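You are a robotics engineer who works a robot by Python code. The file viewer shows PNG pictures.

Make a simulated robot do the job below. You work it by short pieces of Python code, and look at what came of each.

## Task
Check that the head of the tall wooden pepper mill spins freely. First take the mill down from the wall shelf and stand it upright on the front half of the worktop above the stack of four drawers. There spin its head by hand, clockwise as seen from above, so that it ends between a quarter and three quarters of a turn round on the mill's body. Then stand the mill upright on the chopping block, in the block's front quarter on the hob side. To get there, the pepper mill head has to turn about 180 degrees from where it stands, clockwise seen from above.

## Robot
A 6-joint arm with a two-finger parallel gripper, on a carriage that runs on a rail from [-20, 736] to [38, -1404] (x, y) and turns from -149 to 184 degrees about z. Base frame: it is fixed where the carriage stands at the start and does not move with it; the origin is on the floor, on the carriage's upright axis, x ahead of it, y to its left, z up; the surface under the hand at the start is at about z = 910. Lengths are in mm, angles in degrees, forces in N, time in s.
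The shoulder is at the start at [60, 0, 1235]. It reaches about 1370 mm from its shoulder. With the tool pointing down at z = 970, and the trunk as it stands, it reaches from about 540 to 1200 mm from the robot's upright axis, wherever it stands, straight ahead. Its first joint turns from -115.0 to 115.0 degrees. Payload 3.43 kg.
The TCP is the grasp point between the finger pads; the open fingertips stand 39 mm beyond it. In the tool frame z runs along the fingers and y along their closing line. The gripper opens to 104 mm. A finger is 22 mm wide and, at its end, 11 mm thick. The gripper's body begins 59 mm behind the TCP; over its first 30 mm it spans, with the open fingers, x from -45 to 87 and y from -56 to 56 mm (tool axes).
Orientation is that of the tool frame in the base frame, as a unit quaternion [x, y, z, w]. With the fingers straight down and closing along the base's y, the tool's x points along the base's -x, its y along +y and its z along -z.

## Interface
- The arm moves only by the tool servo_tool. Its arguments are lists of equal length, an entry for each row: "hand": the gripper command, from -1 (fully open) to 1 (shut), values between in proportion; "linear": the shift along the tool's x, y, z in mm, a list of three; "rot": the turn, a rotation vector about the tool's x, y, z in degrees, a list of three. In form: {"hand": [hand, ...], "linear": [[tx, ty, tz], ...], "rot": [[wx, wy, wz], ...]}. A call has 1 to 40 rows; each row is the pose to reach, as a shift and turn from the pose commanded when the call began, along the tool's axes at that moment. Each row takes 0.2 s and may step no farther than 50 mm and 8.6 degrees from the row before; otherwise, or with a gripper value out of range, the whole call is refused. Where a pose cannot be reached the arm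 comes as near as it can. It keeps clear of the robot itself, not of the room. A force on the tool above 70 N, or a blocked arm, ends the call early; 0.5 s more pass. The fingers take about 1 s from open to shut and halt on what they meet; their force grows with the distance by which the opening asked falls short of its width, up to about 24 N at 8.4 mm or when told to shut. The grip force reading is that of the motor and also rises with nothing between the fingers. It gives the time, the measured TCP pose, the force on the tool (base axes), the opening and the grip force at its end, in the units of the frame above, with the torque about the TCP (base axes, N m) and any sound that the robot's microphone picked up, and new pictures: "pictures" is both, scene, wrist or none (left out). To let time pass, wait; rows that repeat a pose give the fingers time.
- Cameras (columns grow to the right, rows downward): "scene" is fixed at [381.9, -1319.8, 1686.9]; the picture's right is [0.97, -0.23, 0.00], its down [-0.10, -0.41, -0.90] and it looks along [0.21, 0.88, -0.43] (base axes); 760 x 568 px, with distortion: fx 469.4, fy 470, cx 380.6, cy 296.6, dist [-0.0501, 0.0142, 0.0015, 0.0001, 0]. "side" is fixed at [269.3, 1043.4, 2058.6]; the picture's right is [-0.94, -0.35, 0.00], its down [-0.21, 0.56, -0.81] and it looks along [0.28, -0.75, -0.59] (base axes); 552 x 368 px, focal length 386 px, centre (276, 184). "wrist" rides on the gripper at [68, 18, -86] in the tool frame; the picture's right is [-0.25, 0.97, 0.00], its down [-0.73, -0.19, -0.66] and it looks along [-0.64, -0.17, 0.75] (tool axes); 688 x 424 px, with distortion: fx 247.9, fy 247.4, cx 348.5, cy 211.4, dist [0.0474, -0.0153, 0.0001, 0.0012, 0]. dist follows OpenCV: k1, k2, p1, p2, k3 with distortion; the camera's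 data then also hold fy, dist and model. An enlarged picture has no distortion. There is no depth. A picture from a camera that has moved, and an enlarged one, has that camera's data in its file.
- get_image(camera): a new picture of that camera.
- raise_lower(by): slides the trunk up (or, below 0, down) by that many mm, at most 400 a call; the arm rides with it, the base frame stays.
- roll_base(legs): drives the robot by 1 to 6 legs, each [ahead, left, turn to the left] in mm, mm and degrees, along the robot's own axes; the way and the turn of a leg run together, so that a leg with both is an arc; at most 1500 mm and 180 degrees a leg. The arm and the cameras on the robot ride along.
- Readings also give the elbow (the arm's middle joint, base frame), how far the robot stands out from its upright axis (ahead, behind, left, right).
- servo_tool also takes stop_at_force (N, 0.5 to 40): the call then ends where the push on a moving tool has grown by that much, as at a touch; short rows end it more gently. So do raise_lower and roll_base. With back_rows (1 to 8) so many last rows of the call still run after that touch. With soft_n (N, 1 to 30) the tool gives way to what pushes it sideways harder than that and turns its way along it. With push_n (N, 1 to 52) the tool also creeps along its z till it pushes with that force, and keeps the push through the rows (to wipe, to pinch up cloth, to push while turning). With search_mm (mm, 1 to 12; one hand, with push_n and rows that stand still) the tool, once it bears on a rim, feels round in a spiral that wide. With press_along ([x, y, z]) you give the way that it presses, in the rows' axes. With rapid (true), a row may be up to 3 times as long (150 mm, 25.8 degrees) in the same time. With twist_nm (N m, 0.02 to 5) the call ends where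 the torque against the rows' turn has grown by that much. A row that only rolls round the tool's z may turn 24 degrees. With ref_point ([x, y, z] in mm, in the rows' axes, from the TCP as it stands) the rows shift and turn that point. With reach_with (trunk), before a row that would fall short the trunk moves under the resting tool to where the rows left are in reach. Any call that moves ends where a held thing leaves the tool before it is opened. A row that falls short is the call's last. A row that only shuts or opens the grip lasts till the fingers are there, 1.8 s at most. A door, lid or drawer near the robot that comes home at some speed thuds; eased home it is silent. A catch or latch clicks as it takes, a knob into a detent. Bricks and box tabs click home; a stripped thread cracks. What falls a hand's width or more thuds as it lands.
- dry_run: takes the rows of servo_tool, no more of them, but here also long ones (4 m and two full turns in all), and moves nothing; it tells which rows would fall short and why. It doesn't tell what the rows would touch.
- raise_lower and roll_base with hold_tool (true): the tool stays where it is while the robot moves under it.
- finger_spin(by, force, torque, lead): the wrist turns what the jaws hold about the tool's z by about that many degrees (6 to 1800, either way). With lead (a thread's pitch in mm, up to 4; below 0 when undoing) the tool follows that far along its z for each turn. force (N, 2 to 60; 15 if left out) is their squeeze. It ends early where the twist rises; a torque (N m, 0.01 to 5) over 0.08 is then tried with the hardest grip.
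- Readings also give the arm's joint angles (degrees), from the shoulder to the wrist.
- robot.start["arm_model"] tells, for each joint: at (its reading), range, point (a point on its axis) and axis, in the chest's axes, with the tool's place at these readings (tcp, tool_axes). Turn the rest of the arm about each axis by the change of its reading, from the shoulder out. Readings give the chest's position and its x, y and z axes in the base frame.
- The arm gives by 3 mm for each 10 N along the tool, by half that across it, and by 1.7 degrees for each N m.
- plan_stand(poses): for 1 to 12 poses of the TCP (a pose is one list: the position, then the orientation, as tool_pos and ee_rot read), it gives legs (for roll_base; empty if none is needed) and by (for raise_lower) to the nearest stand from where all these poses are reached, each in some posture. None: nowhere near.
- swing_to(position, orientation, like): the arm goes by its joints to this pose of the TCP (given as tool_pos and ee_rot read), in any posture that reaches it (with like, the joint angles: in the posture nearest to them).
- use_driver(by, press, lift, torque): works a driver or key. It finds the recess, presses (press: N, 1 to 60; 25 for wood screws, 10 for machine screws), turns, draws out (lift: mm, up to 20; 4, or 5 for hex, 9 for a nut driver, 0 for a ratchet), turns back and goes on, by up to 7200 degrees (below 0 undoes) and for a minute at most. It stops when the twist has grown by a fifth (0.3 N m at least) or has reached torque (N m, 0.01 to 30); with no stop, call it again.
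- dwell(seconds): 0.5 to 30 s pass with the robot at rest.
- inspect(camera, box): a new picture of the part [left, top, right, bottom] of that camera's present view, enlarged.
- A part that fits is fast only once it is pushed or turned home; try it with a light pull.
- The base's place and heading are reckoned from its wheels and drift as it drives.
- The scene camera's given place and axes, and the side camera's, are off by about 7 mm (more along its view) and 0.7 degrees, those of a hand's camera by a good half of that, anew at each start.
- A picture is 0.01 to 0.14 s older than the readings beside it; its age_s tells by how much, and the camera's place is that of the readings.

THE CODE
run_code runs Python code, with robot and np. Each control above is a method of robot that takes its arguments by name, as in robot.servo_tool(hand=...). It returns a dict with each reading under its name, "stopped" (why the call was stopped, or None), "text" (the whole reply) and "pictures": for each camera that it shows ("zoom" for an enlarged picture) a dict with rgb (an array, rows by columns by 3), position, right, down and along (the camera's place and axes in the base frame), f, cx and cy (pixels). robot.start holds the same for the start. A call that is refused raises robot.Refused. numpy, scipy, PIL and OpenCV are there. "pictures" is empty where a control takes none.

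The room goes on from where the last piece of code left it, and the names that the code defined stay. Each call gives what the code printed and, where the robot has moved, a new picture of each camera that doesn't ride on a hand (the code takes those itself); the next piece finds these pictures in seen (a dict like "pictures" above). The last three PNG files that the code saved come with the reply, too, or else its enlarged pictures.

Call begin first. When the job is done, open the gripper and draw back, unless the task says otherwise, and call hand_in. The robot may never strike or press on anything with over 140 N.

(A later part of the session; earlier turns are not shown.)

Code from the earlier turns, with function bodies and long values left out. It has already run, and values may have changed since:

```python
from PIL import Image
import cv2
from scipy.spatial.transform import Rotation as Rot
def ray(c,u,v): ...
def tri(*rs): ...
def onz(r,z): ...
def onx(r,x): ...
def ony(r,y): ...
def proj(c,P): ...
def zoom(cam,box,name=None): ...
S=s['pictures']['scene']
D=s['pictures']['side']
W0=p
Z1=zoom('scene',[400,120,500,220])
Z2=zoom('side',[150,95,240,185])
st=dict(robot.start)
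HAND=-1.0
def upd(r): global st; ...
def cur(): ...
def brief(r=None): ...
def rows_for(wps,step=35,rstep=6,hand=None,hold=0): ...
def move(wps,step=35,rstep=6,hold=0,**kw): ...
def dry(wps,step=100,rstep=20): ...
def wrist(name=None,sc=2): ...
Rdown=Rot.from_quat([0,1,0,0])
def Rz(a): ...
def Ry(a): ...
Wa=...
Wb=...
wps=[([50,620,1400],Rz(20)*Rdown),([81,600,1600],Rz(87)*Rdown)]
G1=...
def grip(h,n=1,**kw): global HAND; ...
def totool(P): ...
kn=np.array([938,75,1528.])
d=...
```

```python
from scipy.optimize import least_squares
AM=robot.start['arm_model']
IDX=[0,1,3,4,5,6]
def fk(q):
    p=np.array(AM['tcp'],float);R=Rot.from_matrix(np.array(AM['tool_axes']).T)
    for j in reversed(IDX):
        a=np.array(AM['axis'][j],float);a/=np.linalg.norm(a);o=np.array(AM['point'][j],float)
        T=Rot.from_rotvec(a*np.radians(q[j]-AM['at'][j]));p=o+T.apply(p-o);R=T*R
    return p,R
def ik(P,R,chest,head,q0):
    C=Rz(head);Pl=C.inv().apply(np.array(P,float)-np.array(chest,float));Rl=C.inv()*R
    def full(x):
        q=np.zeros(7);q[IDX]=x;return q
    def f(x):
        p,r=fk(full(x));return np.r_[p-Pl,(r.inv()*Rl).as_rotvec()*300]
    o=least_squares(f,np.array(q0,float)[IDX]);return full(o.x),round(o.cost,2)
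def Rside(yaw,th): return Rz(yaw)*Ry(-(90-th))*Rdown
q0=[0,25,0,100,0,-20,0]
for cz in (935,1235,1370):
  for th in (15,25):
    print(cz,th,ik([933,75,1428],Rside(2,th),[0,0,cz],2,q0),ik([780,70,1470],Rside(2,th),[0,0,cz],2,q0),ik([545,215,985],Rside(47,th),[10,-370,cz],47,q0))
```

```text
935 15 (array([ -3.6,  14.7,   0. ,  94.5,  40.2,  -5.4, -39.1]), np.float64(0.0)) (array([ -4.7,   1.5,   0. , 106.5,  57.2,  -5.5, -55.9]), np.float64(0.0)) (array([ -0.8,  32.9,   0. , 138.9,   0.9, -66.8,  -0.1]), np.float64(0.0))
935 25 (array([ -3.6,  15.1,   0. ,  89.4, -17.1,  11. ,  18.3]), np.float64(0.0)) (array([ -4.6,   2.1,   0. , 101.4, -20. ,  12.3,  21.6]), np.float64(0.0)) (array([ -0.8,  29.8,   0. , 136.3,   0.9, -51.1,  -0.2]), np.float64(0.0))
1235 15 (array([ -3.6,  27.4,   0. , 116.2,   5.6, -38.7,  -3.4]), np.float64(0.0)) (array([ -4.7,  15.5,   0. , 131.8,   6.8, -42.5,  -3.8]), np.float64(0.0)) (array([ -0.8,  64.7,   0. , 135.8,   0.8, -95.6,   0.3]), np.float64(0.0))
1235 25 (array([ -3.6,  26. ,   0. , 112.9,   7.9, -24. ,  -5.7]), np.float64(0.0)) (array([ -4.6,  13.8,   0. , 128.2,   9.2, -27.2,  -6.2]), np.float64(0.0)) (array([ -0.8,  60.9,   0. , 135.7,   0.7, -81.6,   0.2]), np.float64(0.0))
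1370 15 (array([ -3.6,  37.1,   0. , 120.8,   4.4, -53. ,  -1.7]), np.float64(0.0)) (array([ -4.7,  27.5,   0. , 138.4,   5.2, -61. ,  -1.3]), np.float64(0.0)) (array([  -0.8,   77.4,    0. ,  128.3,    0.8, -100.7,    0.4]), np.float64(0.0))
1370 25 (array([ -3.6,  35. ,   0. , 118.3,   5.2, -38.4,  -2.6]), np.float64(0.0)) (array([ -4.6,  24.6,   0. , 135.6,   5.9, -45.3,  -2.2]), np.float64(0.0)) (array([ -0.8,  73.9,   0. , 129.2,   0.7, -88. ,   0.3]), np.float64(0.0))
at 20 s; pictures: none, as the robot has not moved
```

```python
HAND=-1.0
wps=[([690,24,1580],Rz(2)*Rdown),([770,27,1490],Rside(2,25)),([780,68,1460],Rside(2,25))]
d=dry(wps,35,6)
if 'every row' in d['text']:
    move(wps,step=35,rstep=5,hold=2)
    Wd=wrist('w.png')
```

```text
every row is in reach
{'stopped': None, 'time_s': 24.0, 'tool_pos': [778.8, 66.9, 1459.5], 'ee_rot': [-0.014, 0.845, 0.009, 0.535], 'wrist_force': [0.3, -0.3, -0.3], 'ft_torque': [0.02, 0.01, -0.01], 'grip_width': 104.0, 'grasp_force': 0.1, 'joint angles': [-4.4, 14.3, 0.0, 128.9, 8.5, -28.2, -5.6], 'elbow': [272.6, 26.2, 1892.1], 'chest position': [-0.0, -0.3, 1234.9]}
at 24 s; pictures: scene, side, w.png
```

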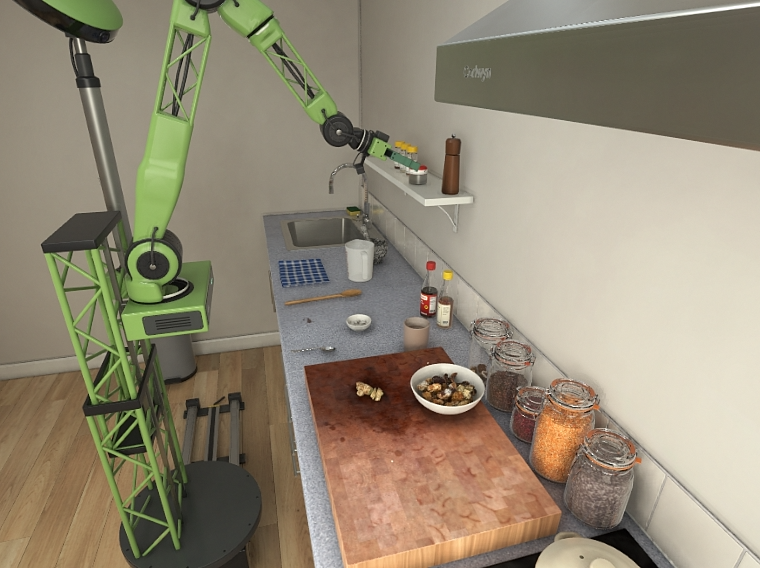

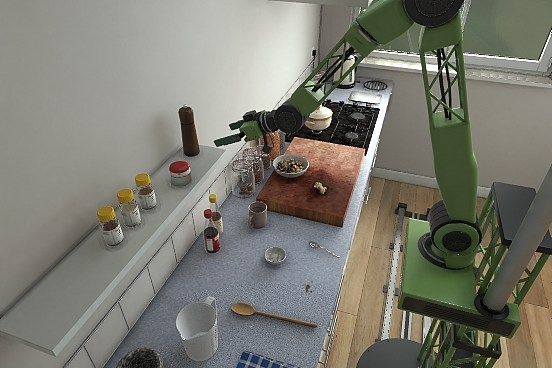

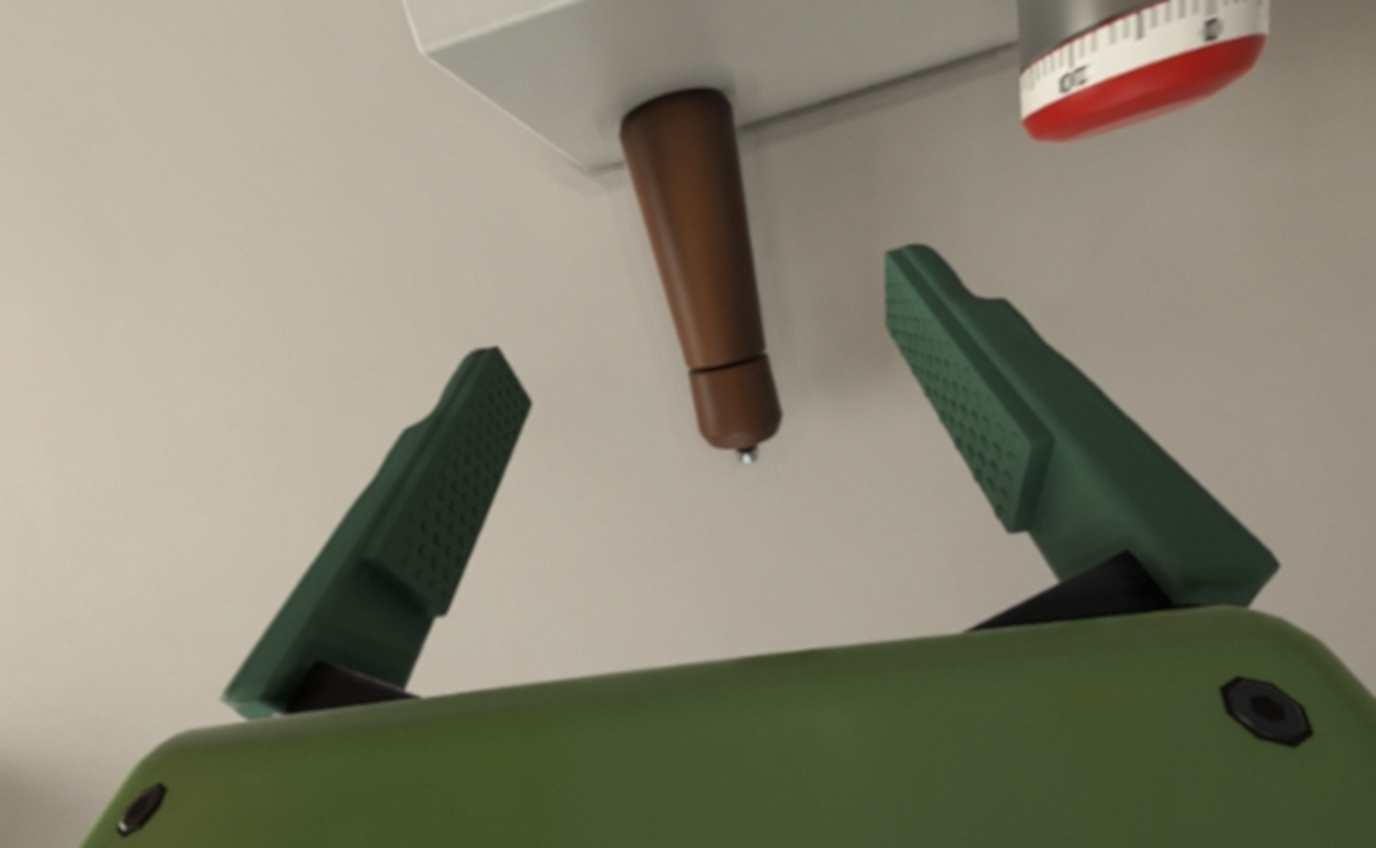

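```python
Ka=zoom('wrist',[310,140,430,240],'z1.png')
Kb=zoom('wrist',[280,30,420,150],'z2.png')
print(Ka['rgb'].shape,Ka['f'],Ka['position'])
print('knob',tri(ray(Wd,747/2,455/2),ray(Z1,400,90),ray(Z2,235,46)))
print('knob wrist only',tri(ray(Wd,747/2,455/2),ray(W0,941/2,617/2)))
print('corner',tri(ray(Wd,424/2,53/2),ray(Z1,238,451),ray(Z2,405,224)), tri(ray(Wd,424/2,53/2),ray(W0,817/2,408/2)))
for a,b in [((689,372),(767,351)),((620,132),(733,108)),((697,430),(782,412))]:
    A=onx(ray(Wd,a[0]/2,a[1]/2),937);B=onx(ray(Wd,b[0]/2,b[1]/2),937);print(A,B,(A+B)/2,np.linalg.norm(A-B))
def enh(c,name,sig=25,gain=6):
    g=c['rgb'].astype(np.float32);g=np.log(g.sum(2)+10)
    h=cv2.GaussianBlur(g,(0,0),1.5)-cv2.GaussianBlur(g,(0,0),sig)
    Image.fromarray(np.clip(128+h*255*gain,0,255).astype(np.uint8)).save(name)
enh(Ka,'z3.png',10,8)
```

```text
(420, 688, 3) 1043.9 [ 670.2   80.9 1434.8]
knob (array([ 937.1,   71.3, 1527.9]), [4.3, 2.5, 4.6])
knob wrist only (array([ 940.2,   66.2, 1530.6]), [1.0, 1.0])
corner (array([ 833.8,   10.6, 1352.7]), [4.3, 2.8, 4.9]) (array([ 841.8,    4.9, 1352. ]), [2.5, 2.5])
[ 937.    46.1 1476.2] [ 937.    89.4 1474.2] [ 937.    67.8 1475.2] 43.37973627715299
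[ 937.    40.6 1356.1] [ 937.    95.  1359.8] [ 937.    67.8 1358. ] 54.52770292344569
[ 937.    42.8 1509.4] [ 937.   91. 1509.] [ 937.    66.9 1509.2] 48.22744137496482
at 24 s; pictures: z1.png, z2.png, z3.png
```

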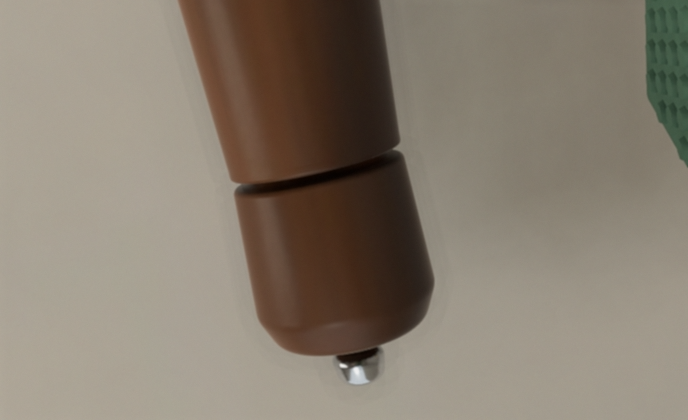

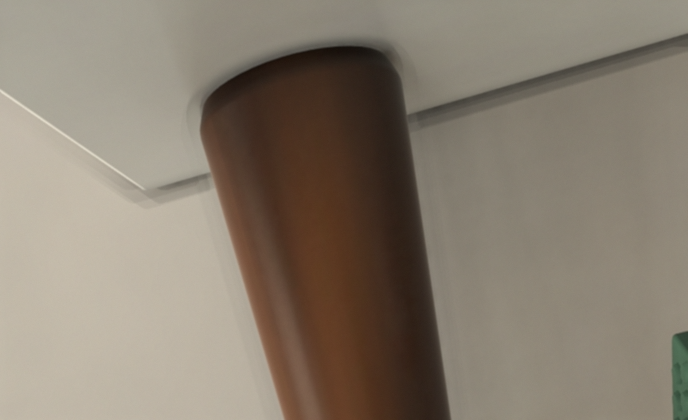

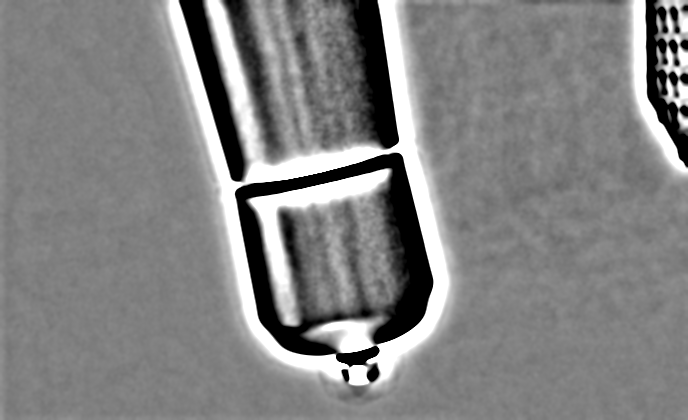

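```python
p0,R0=cur()
for uv in [(497,347),(531,403),(886,252),(886,325)]:
    o,d=ray(Wd,uv[0]/2,uv[1]/2);o=R0.inv().apply(o-p0);d=R0.inv().apply(d)
    print(uv,onz((o,d),39))
HAND=-0.6
move([([865,65.5,1445],Rside(2,25))],step=20,hold=2)
We=wrist('w.png')
Kc=zoom('scene',[380,120,500,220],'z1.png')
```

```text
(497, 347) [  5.7 -59.9  39. ]
(531, 403) [-16.2 -60.1  39. ]
(886, 252) [ 6.3 51.6 39. ]
(886, 325) [-15.6  51.6  39. ]
{'stopped': None, 'time_s': 25.4, 'tool_pos': [865.1, 65.7, 1446.6], 'ee_rot': [-0.015, 0.843, 0.008, 0.538], 'wrist_force': [-0.8, 0.4, 0.6], 'ft_torque': [0.0, 0.02, -0.02], 'grip_width': 82.8, 'grasp_force': 0.0, 'joint angles': [-3.3, 20.7, 0.0, 120.2, 7.0, -26.1, -5.0], 'elbow': [343.5, 30.4, 1864.4], 'chest position': [-0.2, -0.1, 1234.9]}
at 25 s; pictures: scene, side, w.png, z1.png
```

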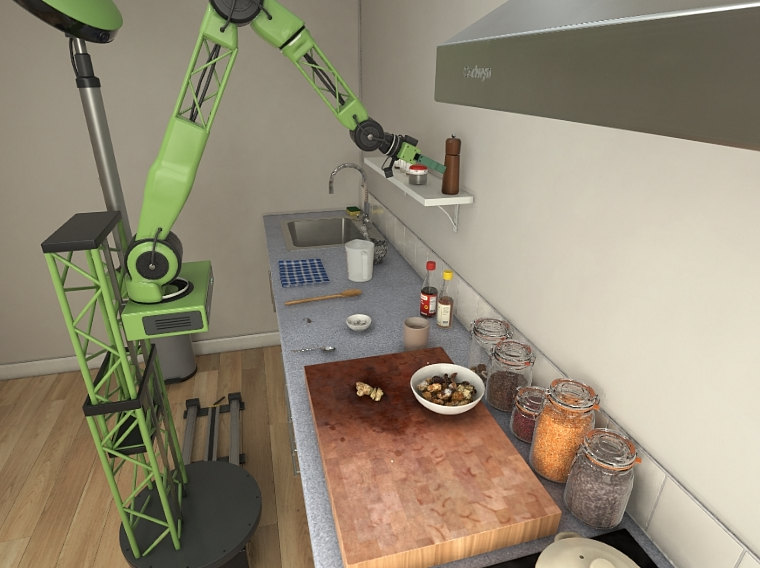

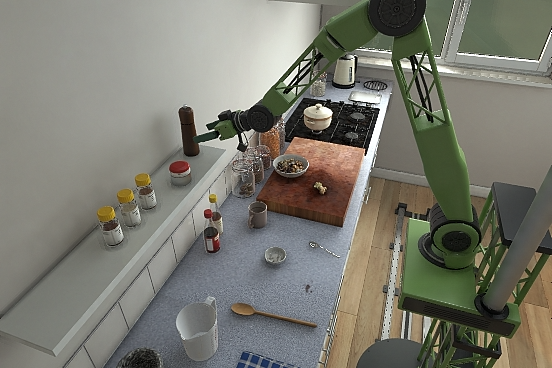

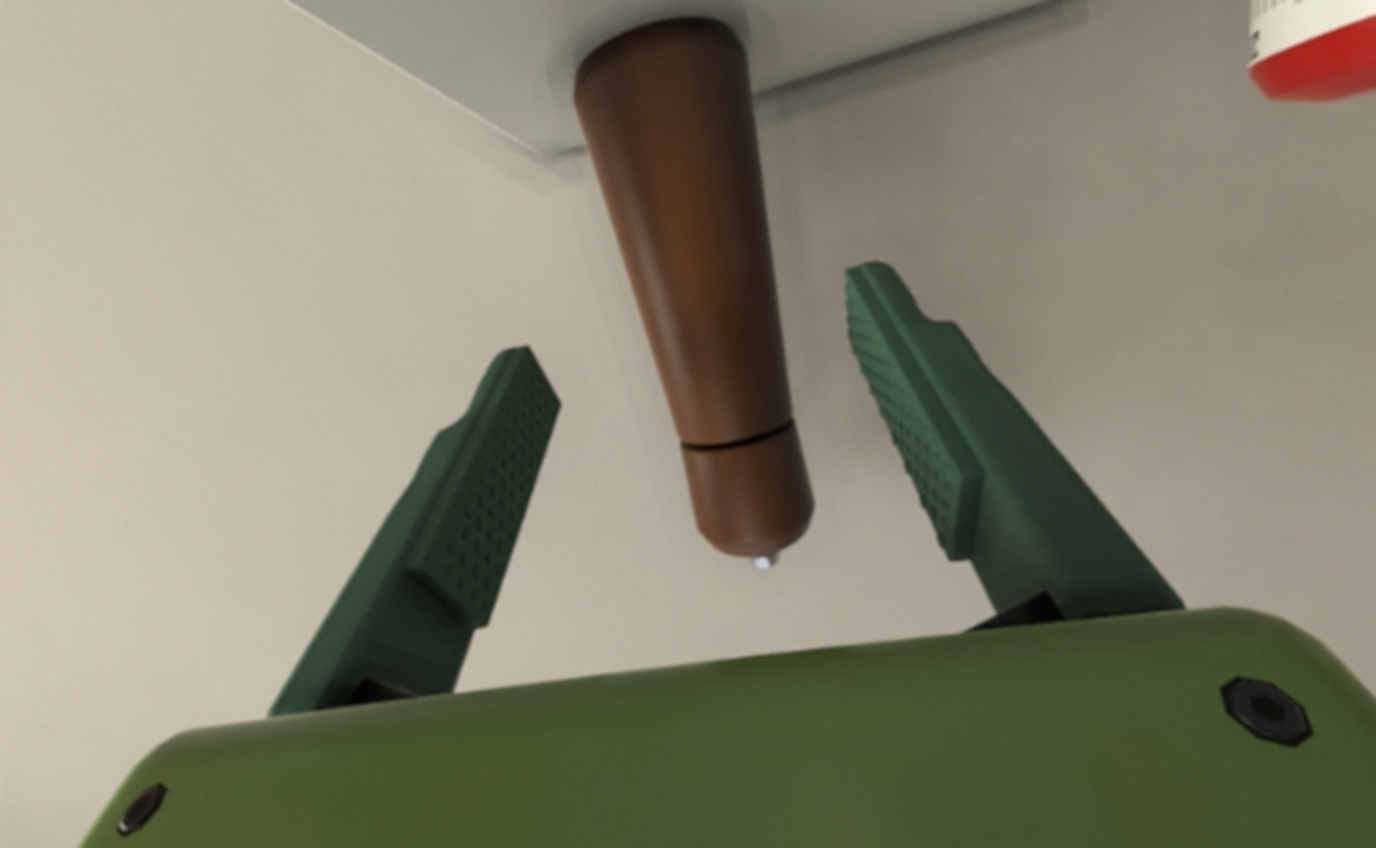

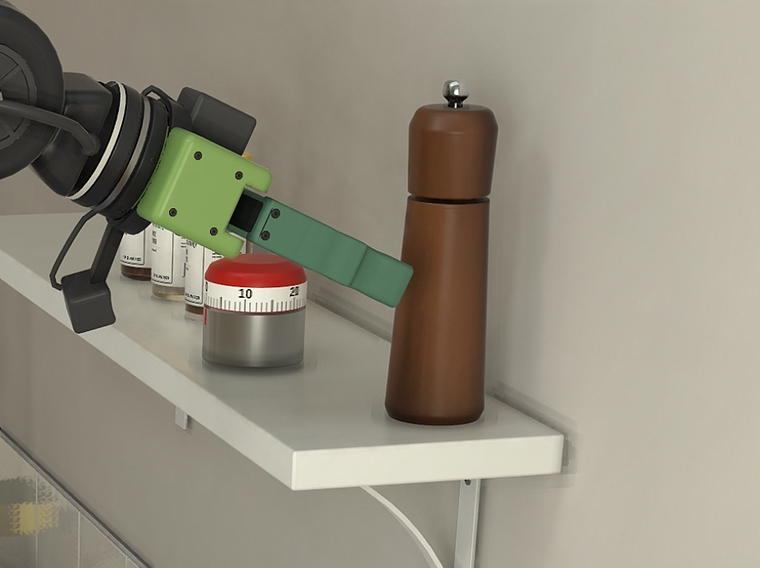

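```python
p0,R0=cur()
def tray(c,u,v):
    p0,R0=cur();o,d=ray(c,u,v);return R0.inv().apply(o-p0),R0.inv().apply(d)
def pair(c,a,b,w):
    ra,rb=tray(c,*a),tray(c,*b)
    f=lambda z:(onz(rb,z[0])-onz(ra,z[0]))[1]-w
    z=least_squares(f,[20]).x[0];print(onz(ra,z),onz(rb,z),(onz(ra,z)+onz(rb,z))/2)
pair(We,(528/2,346/2),(846/2,270/2),82.8);pair(We,(561/2,404/2),(848/2,335/2),82.8)
pair(We,(488/2,625/2),(951/2,558/2),82.8)
print('knob',tri(ray(We,764/2,560/2),ray(Wd,747/2,455/2),ray(W0,941/2,617/2)))
for a,b in [((681,444),(793,420)),((575,95),(747,52)),((697,525),(815,505))]:
    A=onx(ray(We,a[0]/2,a[1]/2),937);B=onx(ray(We,b[0]/2,b[1]/2),937);print(A,B,(A+B)/2,np.linalg.norm(A-B))
print('back corner',tri(ray(We,545/2,156/2),ray(Wd,588/2,171/2),ray(W0,832/2,505/2)))
Ke=zoom('wrist',[300,150,450,300],'z1.png')
Kf=zoom('wrist',[270,0,420,150],'z2.png')
```

```text
[ 10.5 -44.1  26.8] [10.6 38.7 26.8] [10.6 -2.7 26.8]
[-10.3 -44.5  27.4] [-8.  38.3 27.4] [-9.2 -3.1 27.4]
[ -9.5 -43.8 -40.1] [ -8.5  39.  -40.1] [ -9.   -2.4 -40.1]
knob (array([ 938.3,   66.6, 1531.3]), [1.7, 1.2, 1.7])
[ 937.    46.4 1476.8] [ 937.    89.6 1476.1] [ 937.    68.  1476.4] 43.24049623930096
[ 937.    41.1 1356.1] [ 937.    95.8 1358.7] [ 937.    68.5 1357.4] 54.79135309590079
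[ 937.    44.5 1511.6] [ 937.    91.7 1511.8] [ 937.    68.1 1511.7] 47.22130127022478
back corner (array([ 998.8,    7.7, 1353.1]), [0.5, 1.1, 1.1])
at 25 s; pictures: z1.png, z2.png
```

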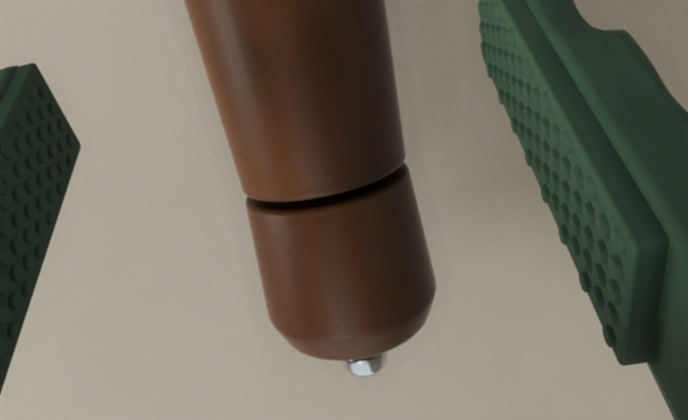

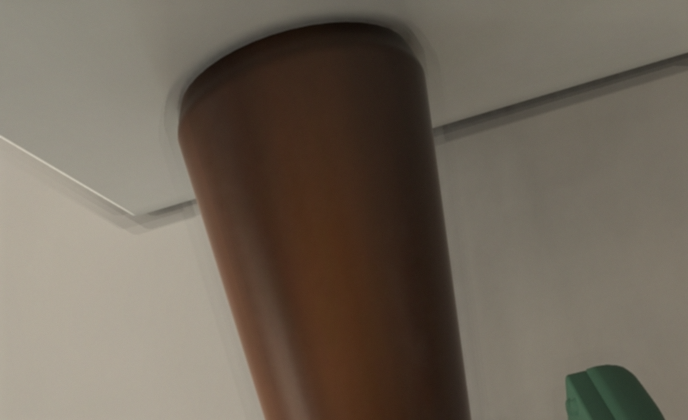

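```python
move([([936,70.7,1431],Rside(2,25))],step=12,hold=2,stop_at_force=6)
Wf=wrist('w.png')
Kc=zoom('scene',[380,120,500,220],'z1.png');zoom('side',[150,95,260,185],'z2.png')
```

```text
{'stopped': None, 'time_s': 29.7, 'tool_pos': [935.7, 70.0, 1429.8], 'ee_rot': [-0.015, 0.843, 0.009, 0.538], 'wrist_force': [0.0, -0.5, -0.1], 'ft_torque': [0.0, 0.0, -0.02], 'grip_width': 82.8, 'grasp_force': 0.2, 'joint angles': [-3.1, 26.1, 0.0, 112.4, 7.2, -23.8, -5.3], 'elbow': [404.7, 32.5, 1832.9], 'chest position': [-0.0, -0.2, 1234.9]}
at 30 s; pictures: scene, side, w.png, z1.png, z2.png
```

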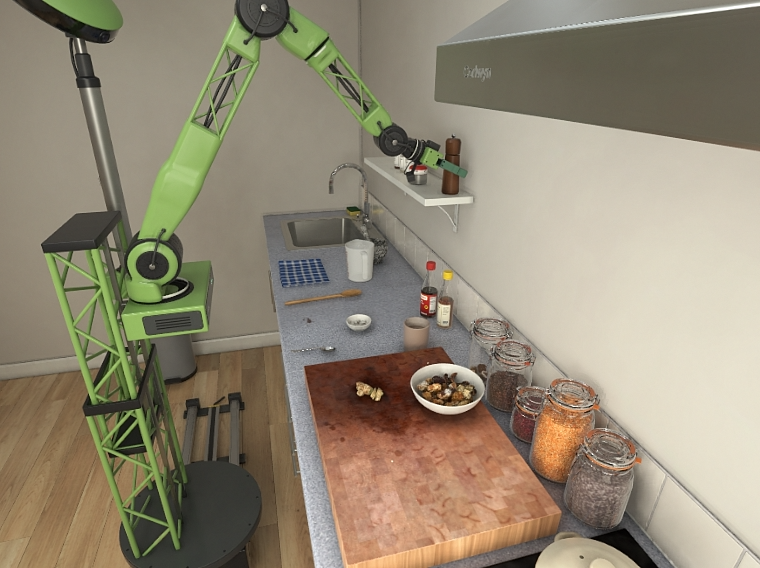

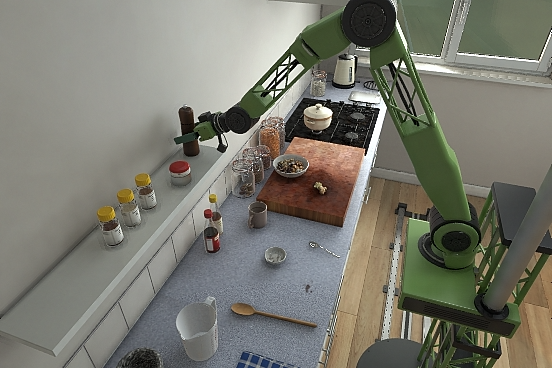

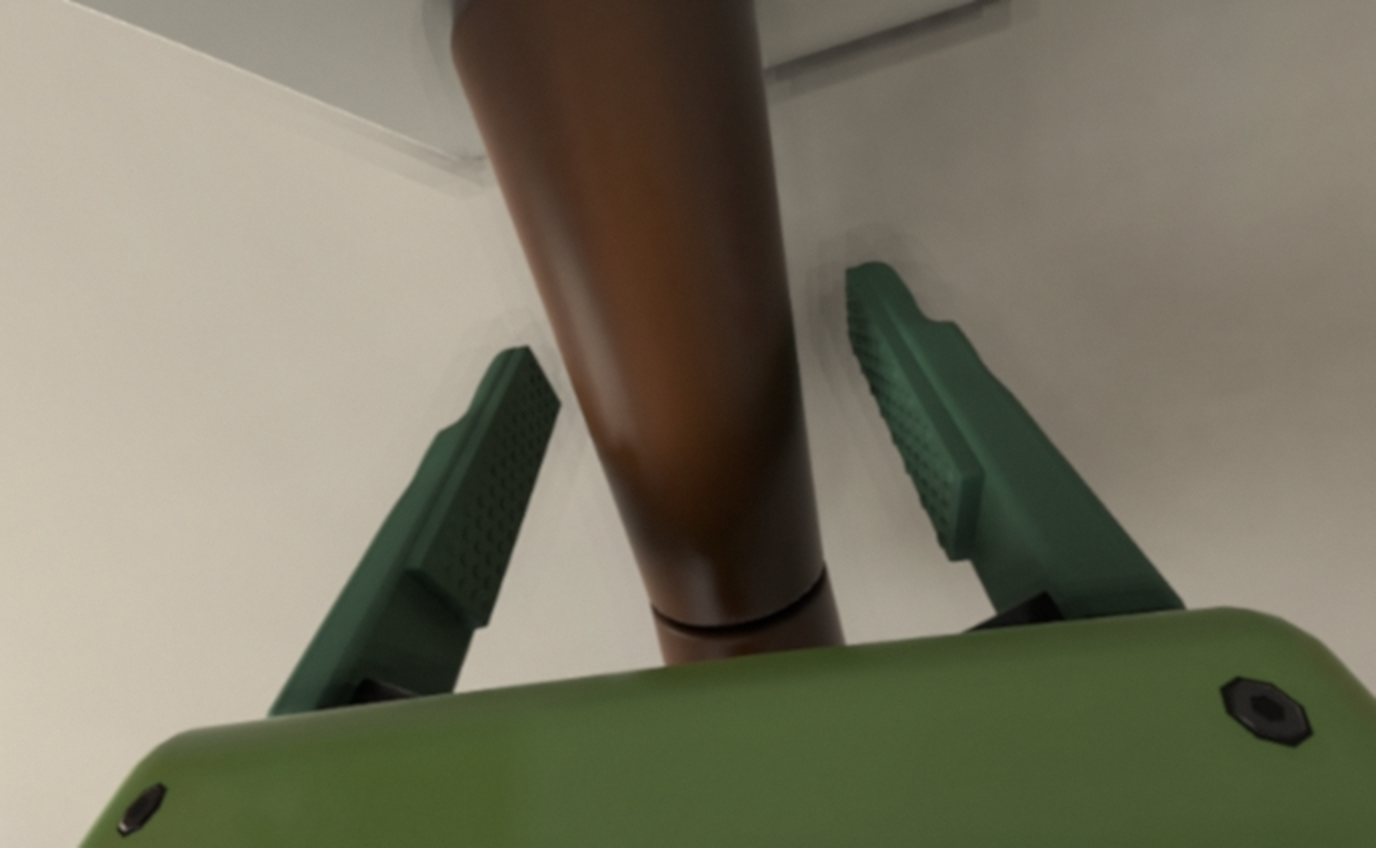

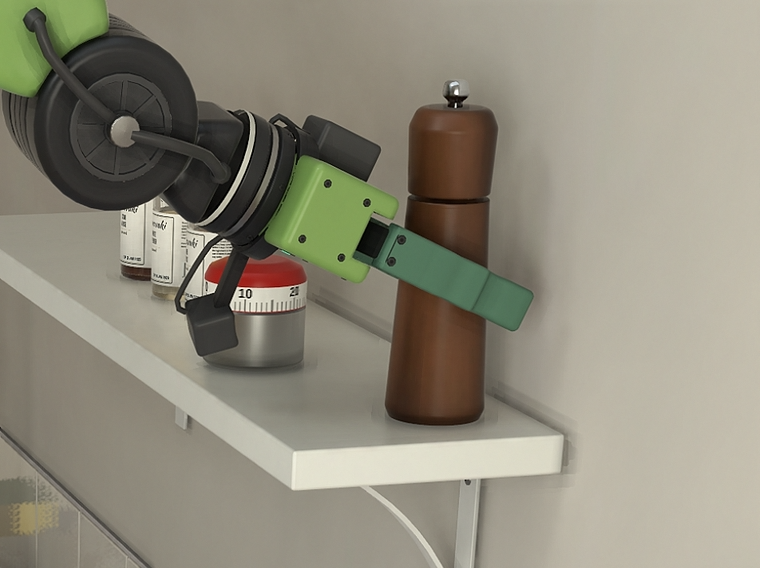

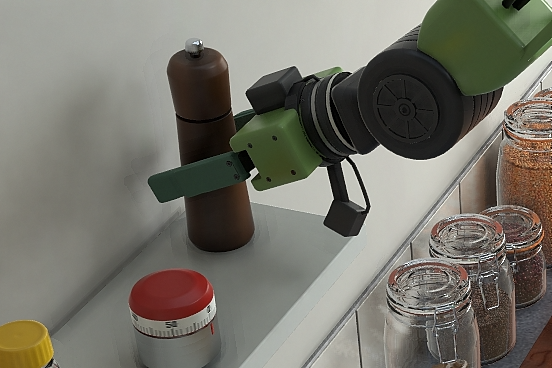

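```python
def hw(w): return 1-w/52.
def gripseq(ws,**kw):
    global HAND
    hs=[float(np.clip(hw(w),-1,1)) for w in ws];HAND=hs[-1];n=len(hs)
    r=upd(robot.servo_tool(hand=hs,linear=[[0,0,0]]*n,rot=[[0,0,0]]*n,**kw));brief(r);return r
gripseq([70,60,55,51,47,43,38,30,30,30])
Pgrasp,Rgrasp=cur()
Kc=zoom('scene',[380,120,500,220],'z1.png');Wg=wrist('w.png',1)
```

```text
{'stopped': None, 'time_s': 32.7, 'tool_pos': [935.8, 70.2, 1429.9], 'ee_rot': [-0.015, 0.843, 0.009, 0.538], 'wrist_force': [0.0, 0.3, -0.5], 'ft_torque': [-0.05, 0.0, 0.01], 'grip_width': 50.1, 'grasp_force': 23.4, 'joint angles': [-3.1, 26.1, 0.0, 112.4, 7.2, -23.8, -5.4], 'elbow': [404.7, 32.5, 1832.9], 'chest position': [-0.0, -0.1, 1234.9]}
at 33 s; pictures: scene, side, z1.png, w.png
```

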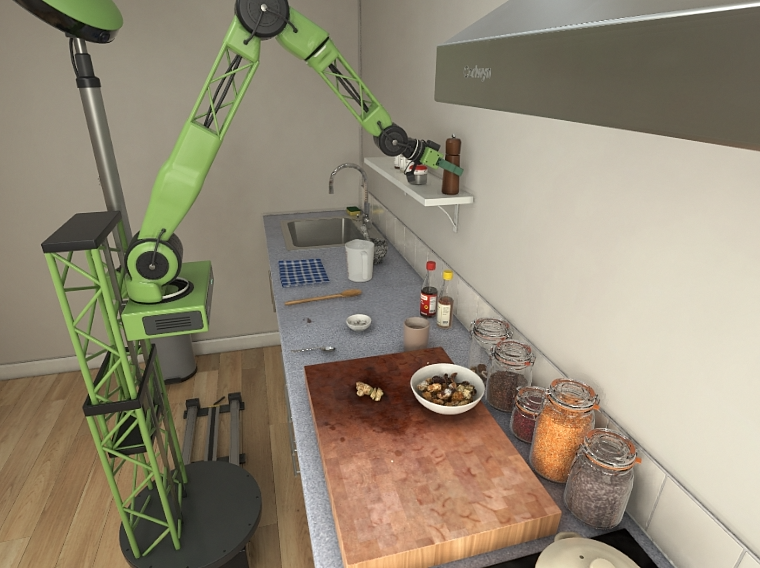

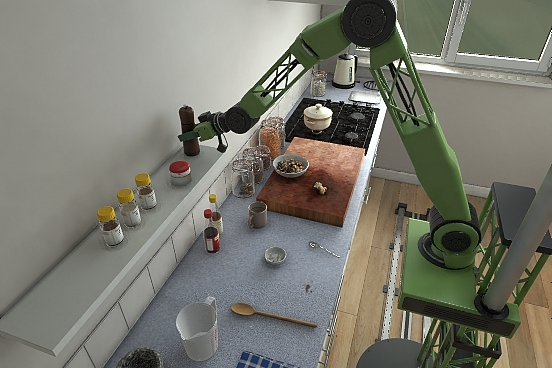

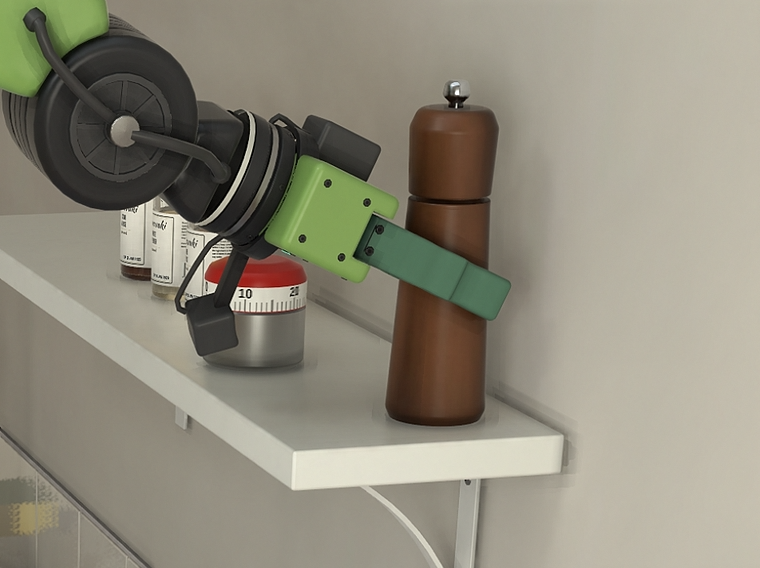

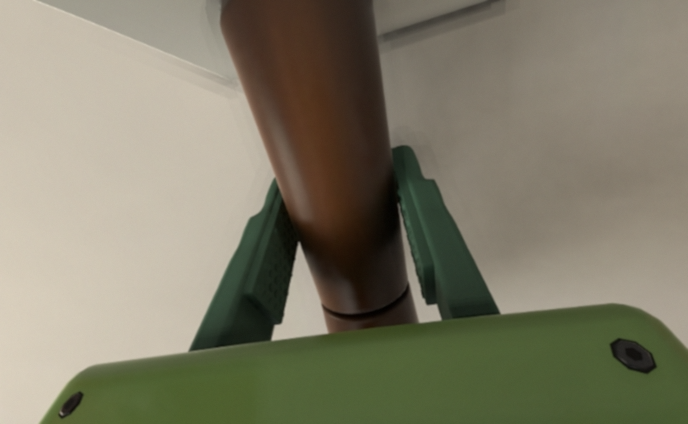

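```python
F0=np.array(upd(robot.dwell(seconds=1))['wrist_force']);print(F0)
move([([932,70,1460],Rgrasp)],step=8,hold=1)
r=upd(robot.dwell(seconds=1));brief()
Kc=zoom('scene',[380,110,500,210],'z1.png');Wg=wrist('w.png',1)
```

```text
[ 0.1  0.7 -0.5]
{'stopped': None, 'time_s': 35.0, 'tool_pos': [931.0, 69.2, 1460.2], 'ee_rot': [-0.014, 0.843, 0.008, 0.538], 'wrist_force': [0.4, -0.6, -2.8], 'ft_torque': [-0.02, 0.0, 0.0], 'grip_width': 50.1, 'grasp_force': 23.7, 'joint angles': [-3.1, 24.1, 0.0, 111.3, 8.2, -20.7, -6.4], 'elbow': [383.6, 30.4, 1844.7], 'chest position': [0.2, -0.1, 1234.9]}
{'stopped': None, 'time_s': 36.0, 'tool_pos': [930.9, 69.1, 1460.3], 'ee_rot': [-0.015, 0.843, 0.009, 0.537], 'wrist_force': [0.1, -0.6, -1.7], 'ft_torque': [0.0, 0.01, 0.0], 'grip_width': 50.1, 'grasp_force': 23.7, 'joint angles': [-3.1, 24.1, 0.0, 111.3, 8.2, -20.7, -6.4], 'elbow': [383.6, 30.4, 1844.7], 'chest position': [0.1, -0.1, 1234.9]}
at 36 s; pictures: scene, side, z1.png, w.png
```

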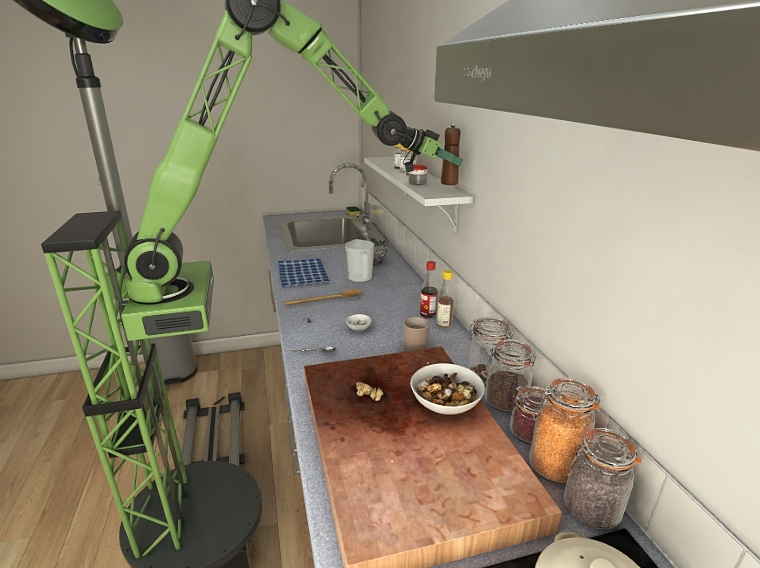

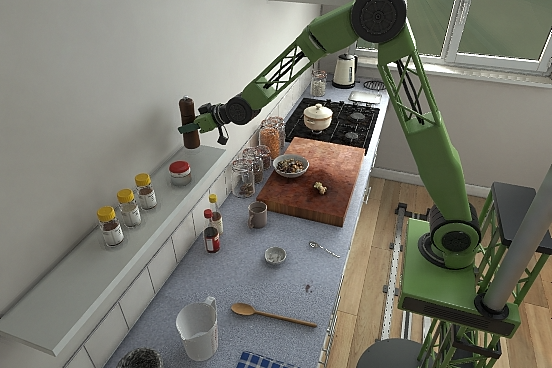

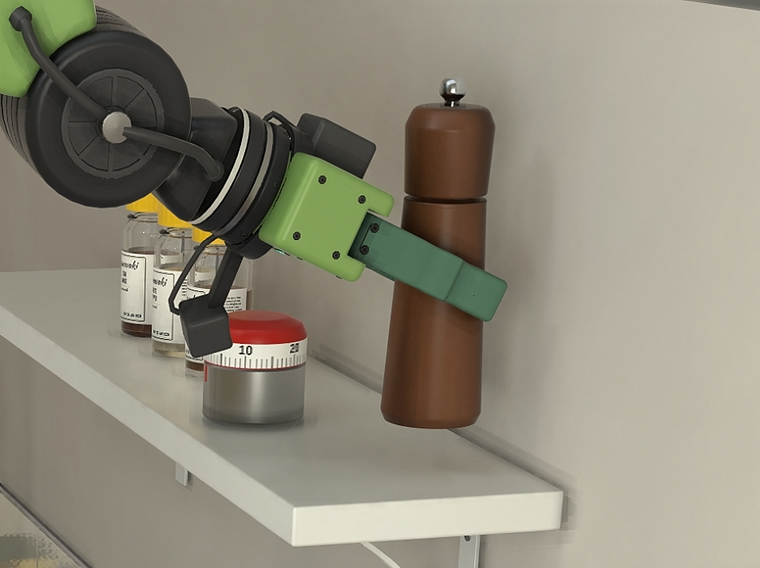

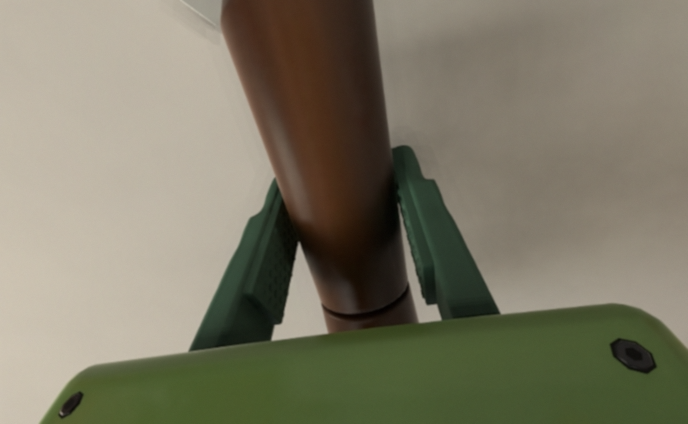

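```python
wps=[([780,55,1460],Rgrasp),([760,40,1400],Rgrasp)]
d=dry(wps,30)
if 'every row' in d['text']:
    move(wps,step=25,hold=1)
    r=upd(robot.roll_base(legs=[[0,-370,0]]));brief();print(r['robot x, y, heading'])
    r=upd(robot.roll_base(legs=[[0,0,44]]));brief();print(r['robot x, y, heading'])
    Wg=wrist('w.png',1)
```

```text
every row is in reach
{'stopped': None, 'time_s': 38.6, 'tool_pos': [760.0, 42.0, 1400.3], 'ee_rot': [-0.013, 0.842, 0.011, 0.539], 'wrist_force': [-0.5, 0.6, -0.9], 'ft_torque': [-0.03, 0.01, 0.04], 'grip_width': 50.1, 'grasp_force': 23.5, 'joint angles': [-1.6, 17.8, 0.0, 134.8, 2.1, -38.0, -0.7], 'elbow': [315.5, 14.8, 1879.9], 'chest position': [-0.1, -0.1, 1234.9]}
{'stopped': None, 'time_s': 41.3, 'tool_pos': [771.3, -332.0, 1400.2], 'ee_rot': [-0.012, 0.842, 0.011, 0.539], 'wrist_force': [-0.2, -0.4, -2.5], 'ft_torque': [-0.03, -0.03, -0.03], 'grip_width': 50.1, 'grasp_force': 23.9, 'joint angles': [-1.6, 17.8, 0.0, 134.9, 2.1, -38.0, -0.6], 'elbow': [327.0, -355.1, 1878.8], 'chest position': [9.7, -373.3, 1234.7]}
[7.2, -373.1, 2.0]
{'stopped': None, 'time_s': 43.8, 'tool_pos': [530.6, 183.9, 1400.2], 'ee_rot': [-0.327, 0.776, 0.212, 0.495], 'wrist_force': [-0.6, 0.2, -1.5], 'ft_torque': [-0.02, 0.01, 0.02], 'grip_width': 50.1, 'grasp_force': 24.3, 'joint angles': [-1.5, 17.8, 0.0, 134.9, 2.0, -38.0, -0.6], 'elbow': [224.0, -142.8, 1876.9], 'chest position': [9.9, -373.3, 1234.7]}
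[11.9, -368.2, 46.0]
at 44 s; pictures: scene, side, w.png
```

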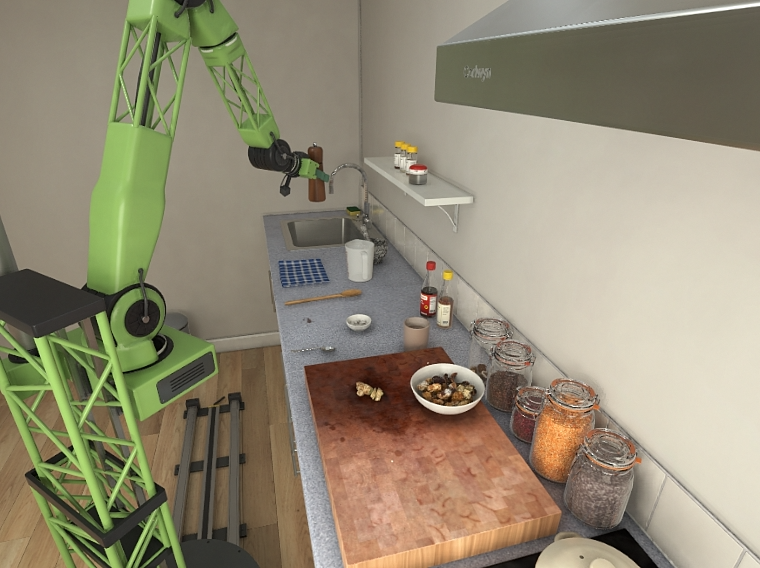

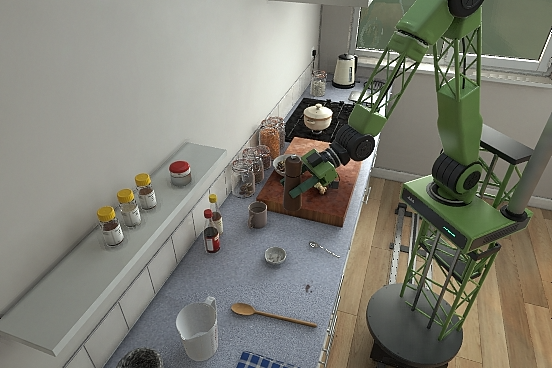

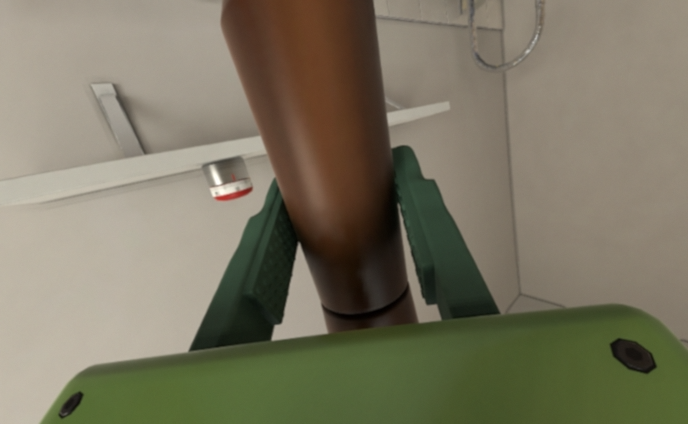

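```python
Rplace=Rz(44)*Rgrasp
wps=[([545,205,1300],Rplace),([545,205,1022],Rplace)]
d=dry(wps,30)
if 'every row' in d['text']:
    move(wps,step=25,hold=2)
    zoom('scene',[250,220,400,370],'z1.png');zoom('side',[220,190,400,340],'z2.png')
```

```text
every row is in reach
{'stopped': None, 'time_s': 47.7, 'tool_pos': [544.2, 205.9, 1020.8], 'ee_rot': [-0.327, 0.776, 0.212, 0.495], 'wrist_force': [-0.4, -0.4, -1.6], 'ft_torque': [-0.02, -0.01, 0.0], 'grip_width': 50.1, 'grasp_force': 24.0, 'joint angles': [-2.0, 57.5, 0.0, 137.5, 1.7, -80.3, 0.9], 'elbow': [462.3, 119.8, 1565.4], 'chest position': [9.7, -373.5, 1234.8]}
at 48 s; pictures: scene, side, z1.png, z2.png
```

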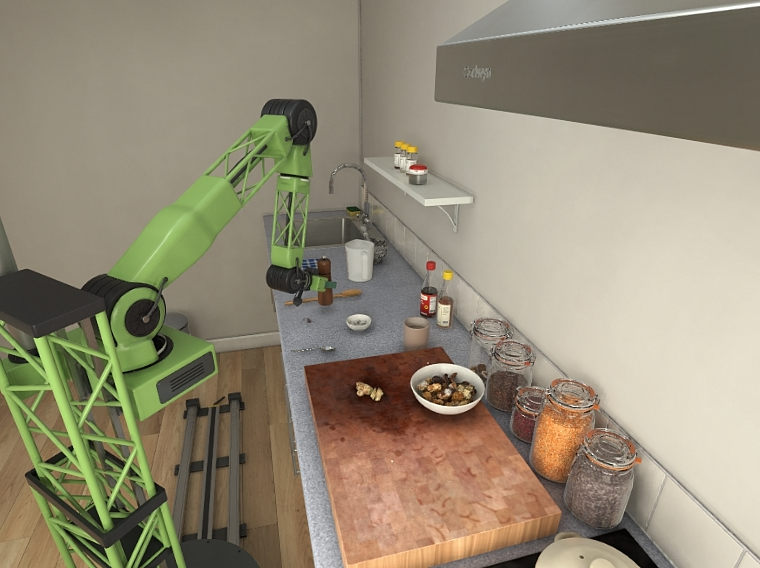

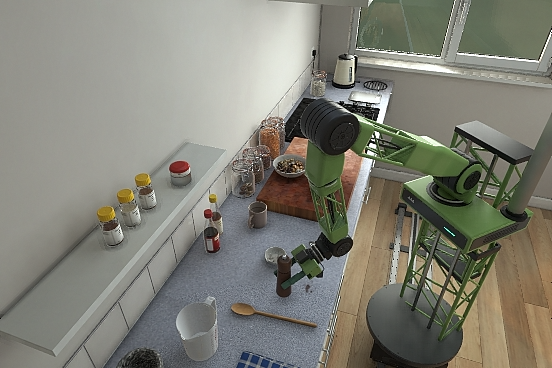

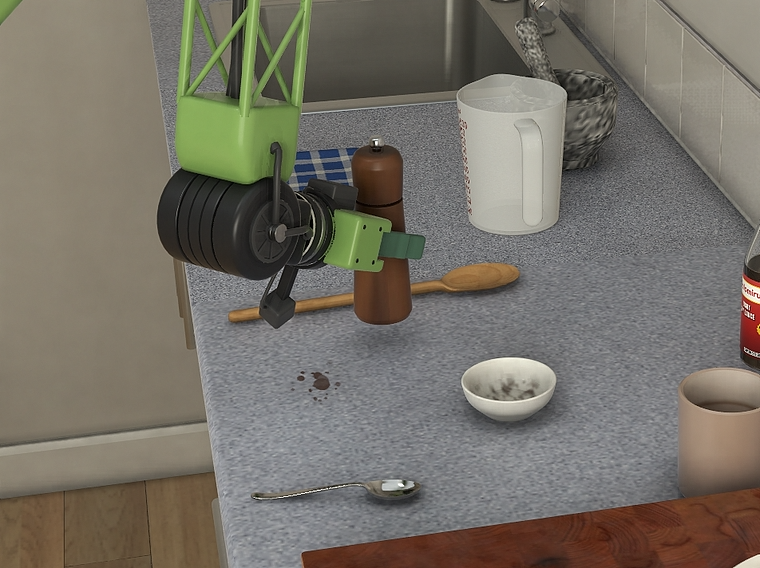

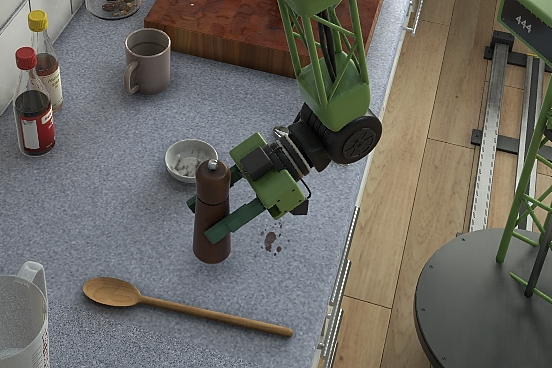

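```python
move([([545,205,998],Rplace)],step=8,hold=1,stop_at_force=4)
if not st['stopped']:
    move([([545,205,978],Rplace)],step=1.5,stop_at_force=3)
r=upd(robot.dwell(seconds=1));brief()
zoom('scene',[280,240,380,340],'z1.png')
```

```text
{'stopped': None, 'time_s': 49.0, 'tool_pos': [545.6, 205.1, 998.4], 'ee_rot': [-0.33, 0.775, 0.209, 0.497], 'wrist_force': [0.0, 0.2, -1.6], 'ft_torque': [-0.01, -0.03, -0.03], 'grip_width': 50.1, 'grasp_force': 24.0, 'joint angles': [-2.0, 59.7, 0.0, 136.8, 2.0, -81.5, 0.3], 'elbow': [467.4, 130.4, 1543.9], 'chest position': [9.8, -373.3, 1234.7]}
{'stopped': "stopped in row 8: the force on the tool changed by as much as was asked; the commanded pose now lies on the row's line, as far along as the tool got", 'time_s': 51.1, 'tool_pos': [546.4, 205.5, 990.6], 'ee_rot': [-0.329, 0.776, 0.207, 0.497], 'wrist_force': [-0.6, 0.0, 0.2], 'ft_torque': [0.03, -0.02, -0.02], 'grip_width': 50.1, 'grasp_force': 23.9, 'joint angles': [-2.0, 60.5, 0.0, 136.5, 2.0, -82.1, 0.3], 'elbow': [471.9, 133.7, 1534.1], 'chest position': [9.8, -373.3, 1234.7]}
{'stopped': None, 'time_s': 52.1, 'tool_pos': [546.1, 204.5, 989.6], 'ee_rot': [-0.329, 0.776, 0.207, 0.497], 'wrist_force': [0.0, 0.7, 0.0], 'ft_torque': [0.03, 0.02, 0.03], 'grip_width': 50.1, 'grasp_force': 23.9, 'joint angles': [-1.9, 60.6, 0.0, 136.5, 1.9, -82.2, 0.3], 'elbow': [472.9, 131.7, 1535.2], 'chest position': [9.8, -373.3, 1234.7]}
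at 52 s; pictures: scene, side, z1.png
```

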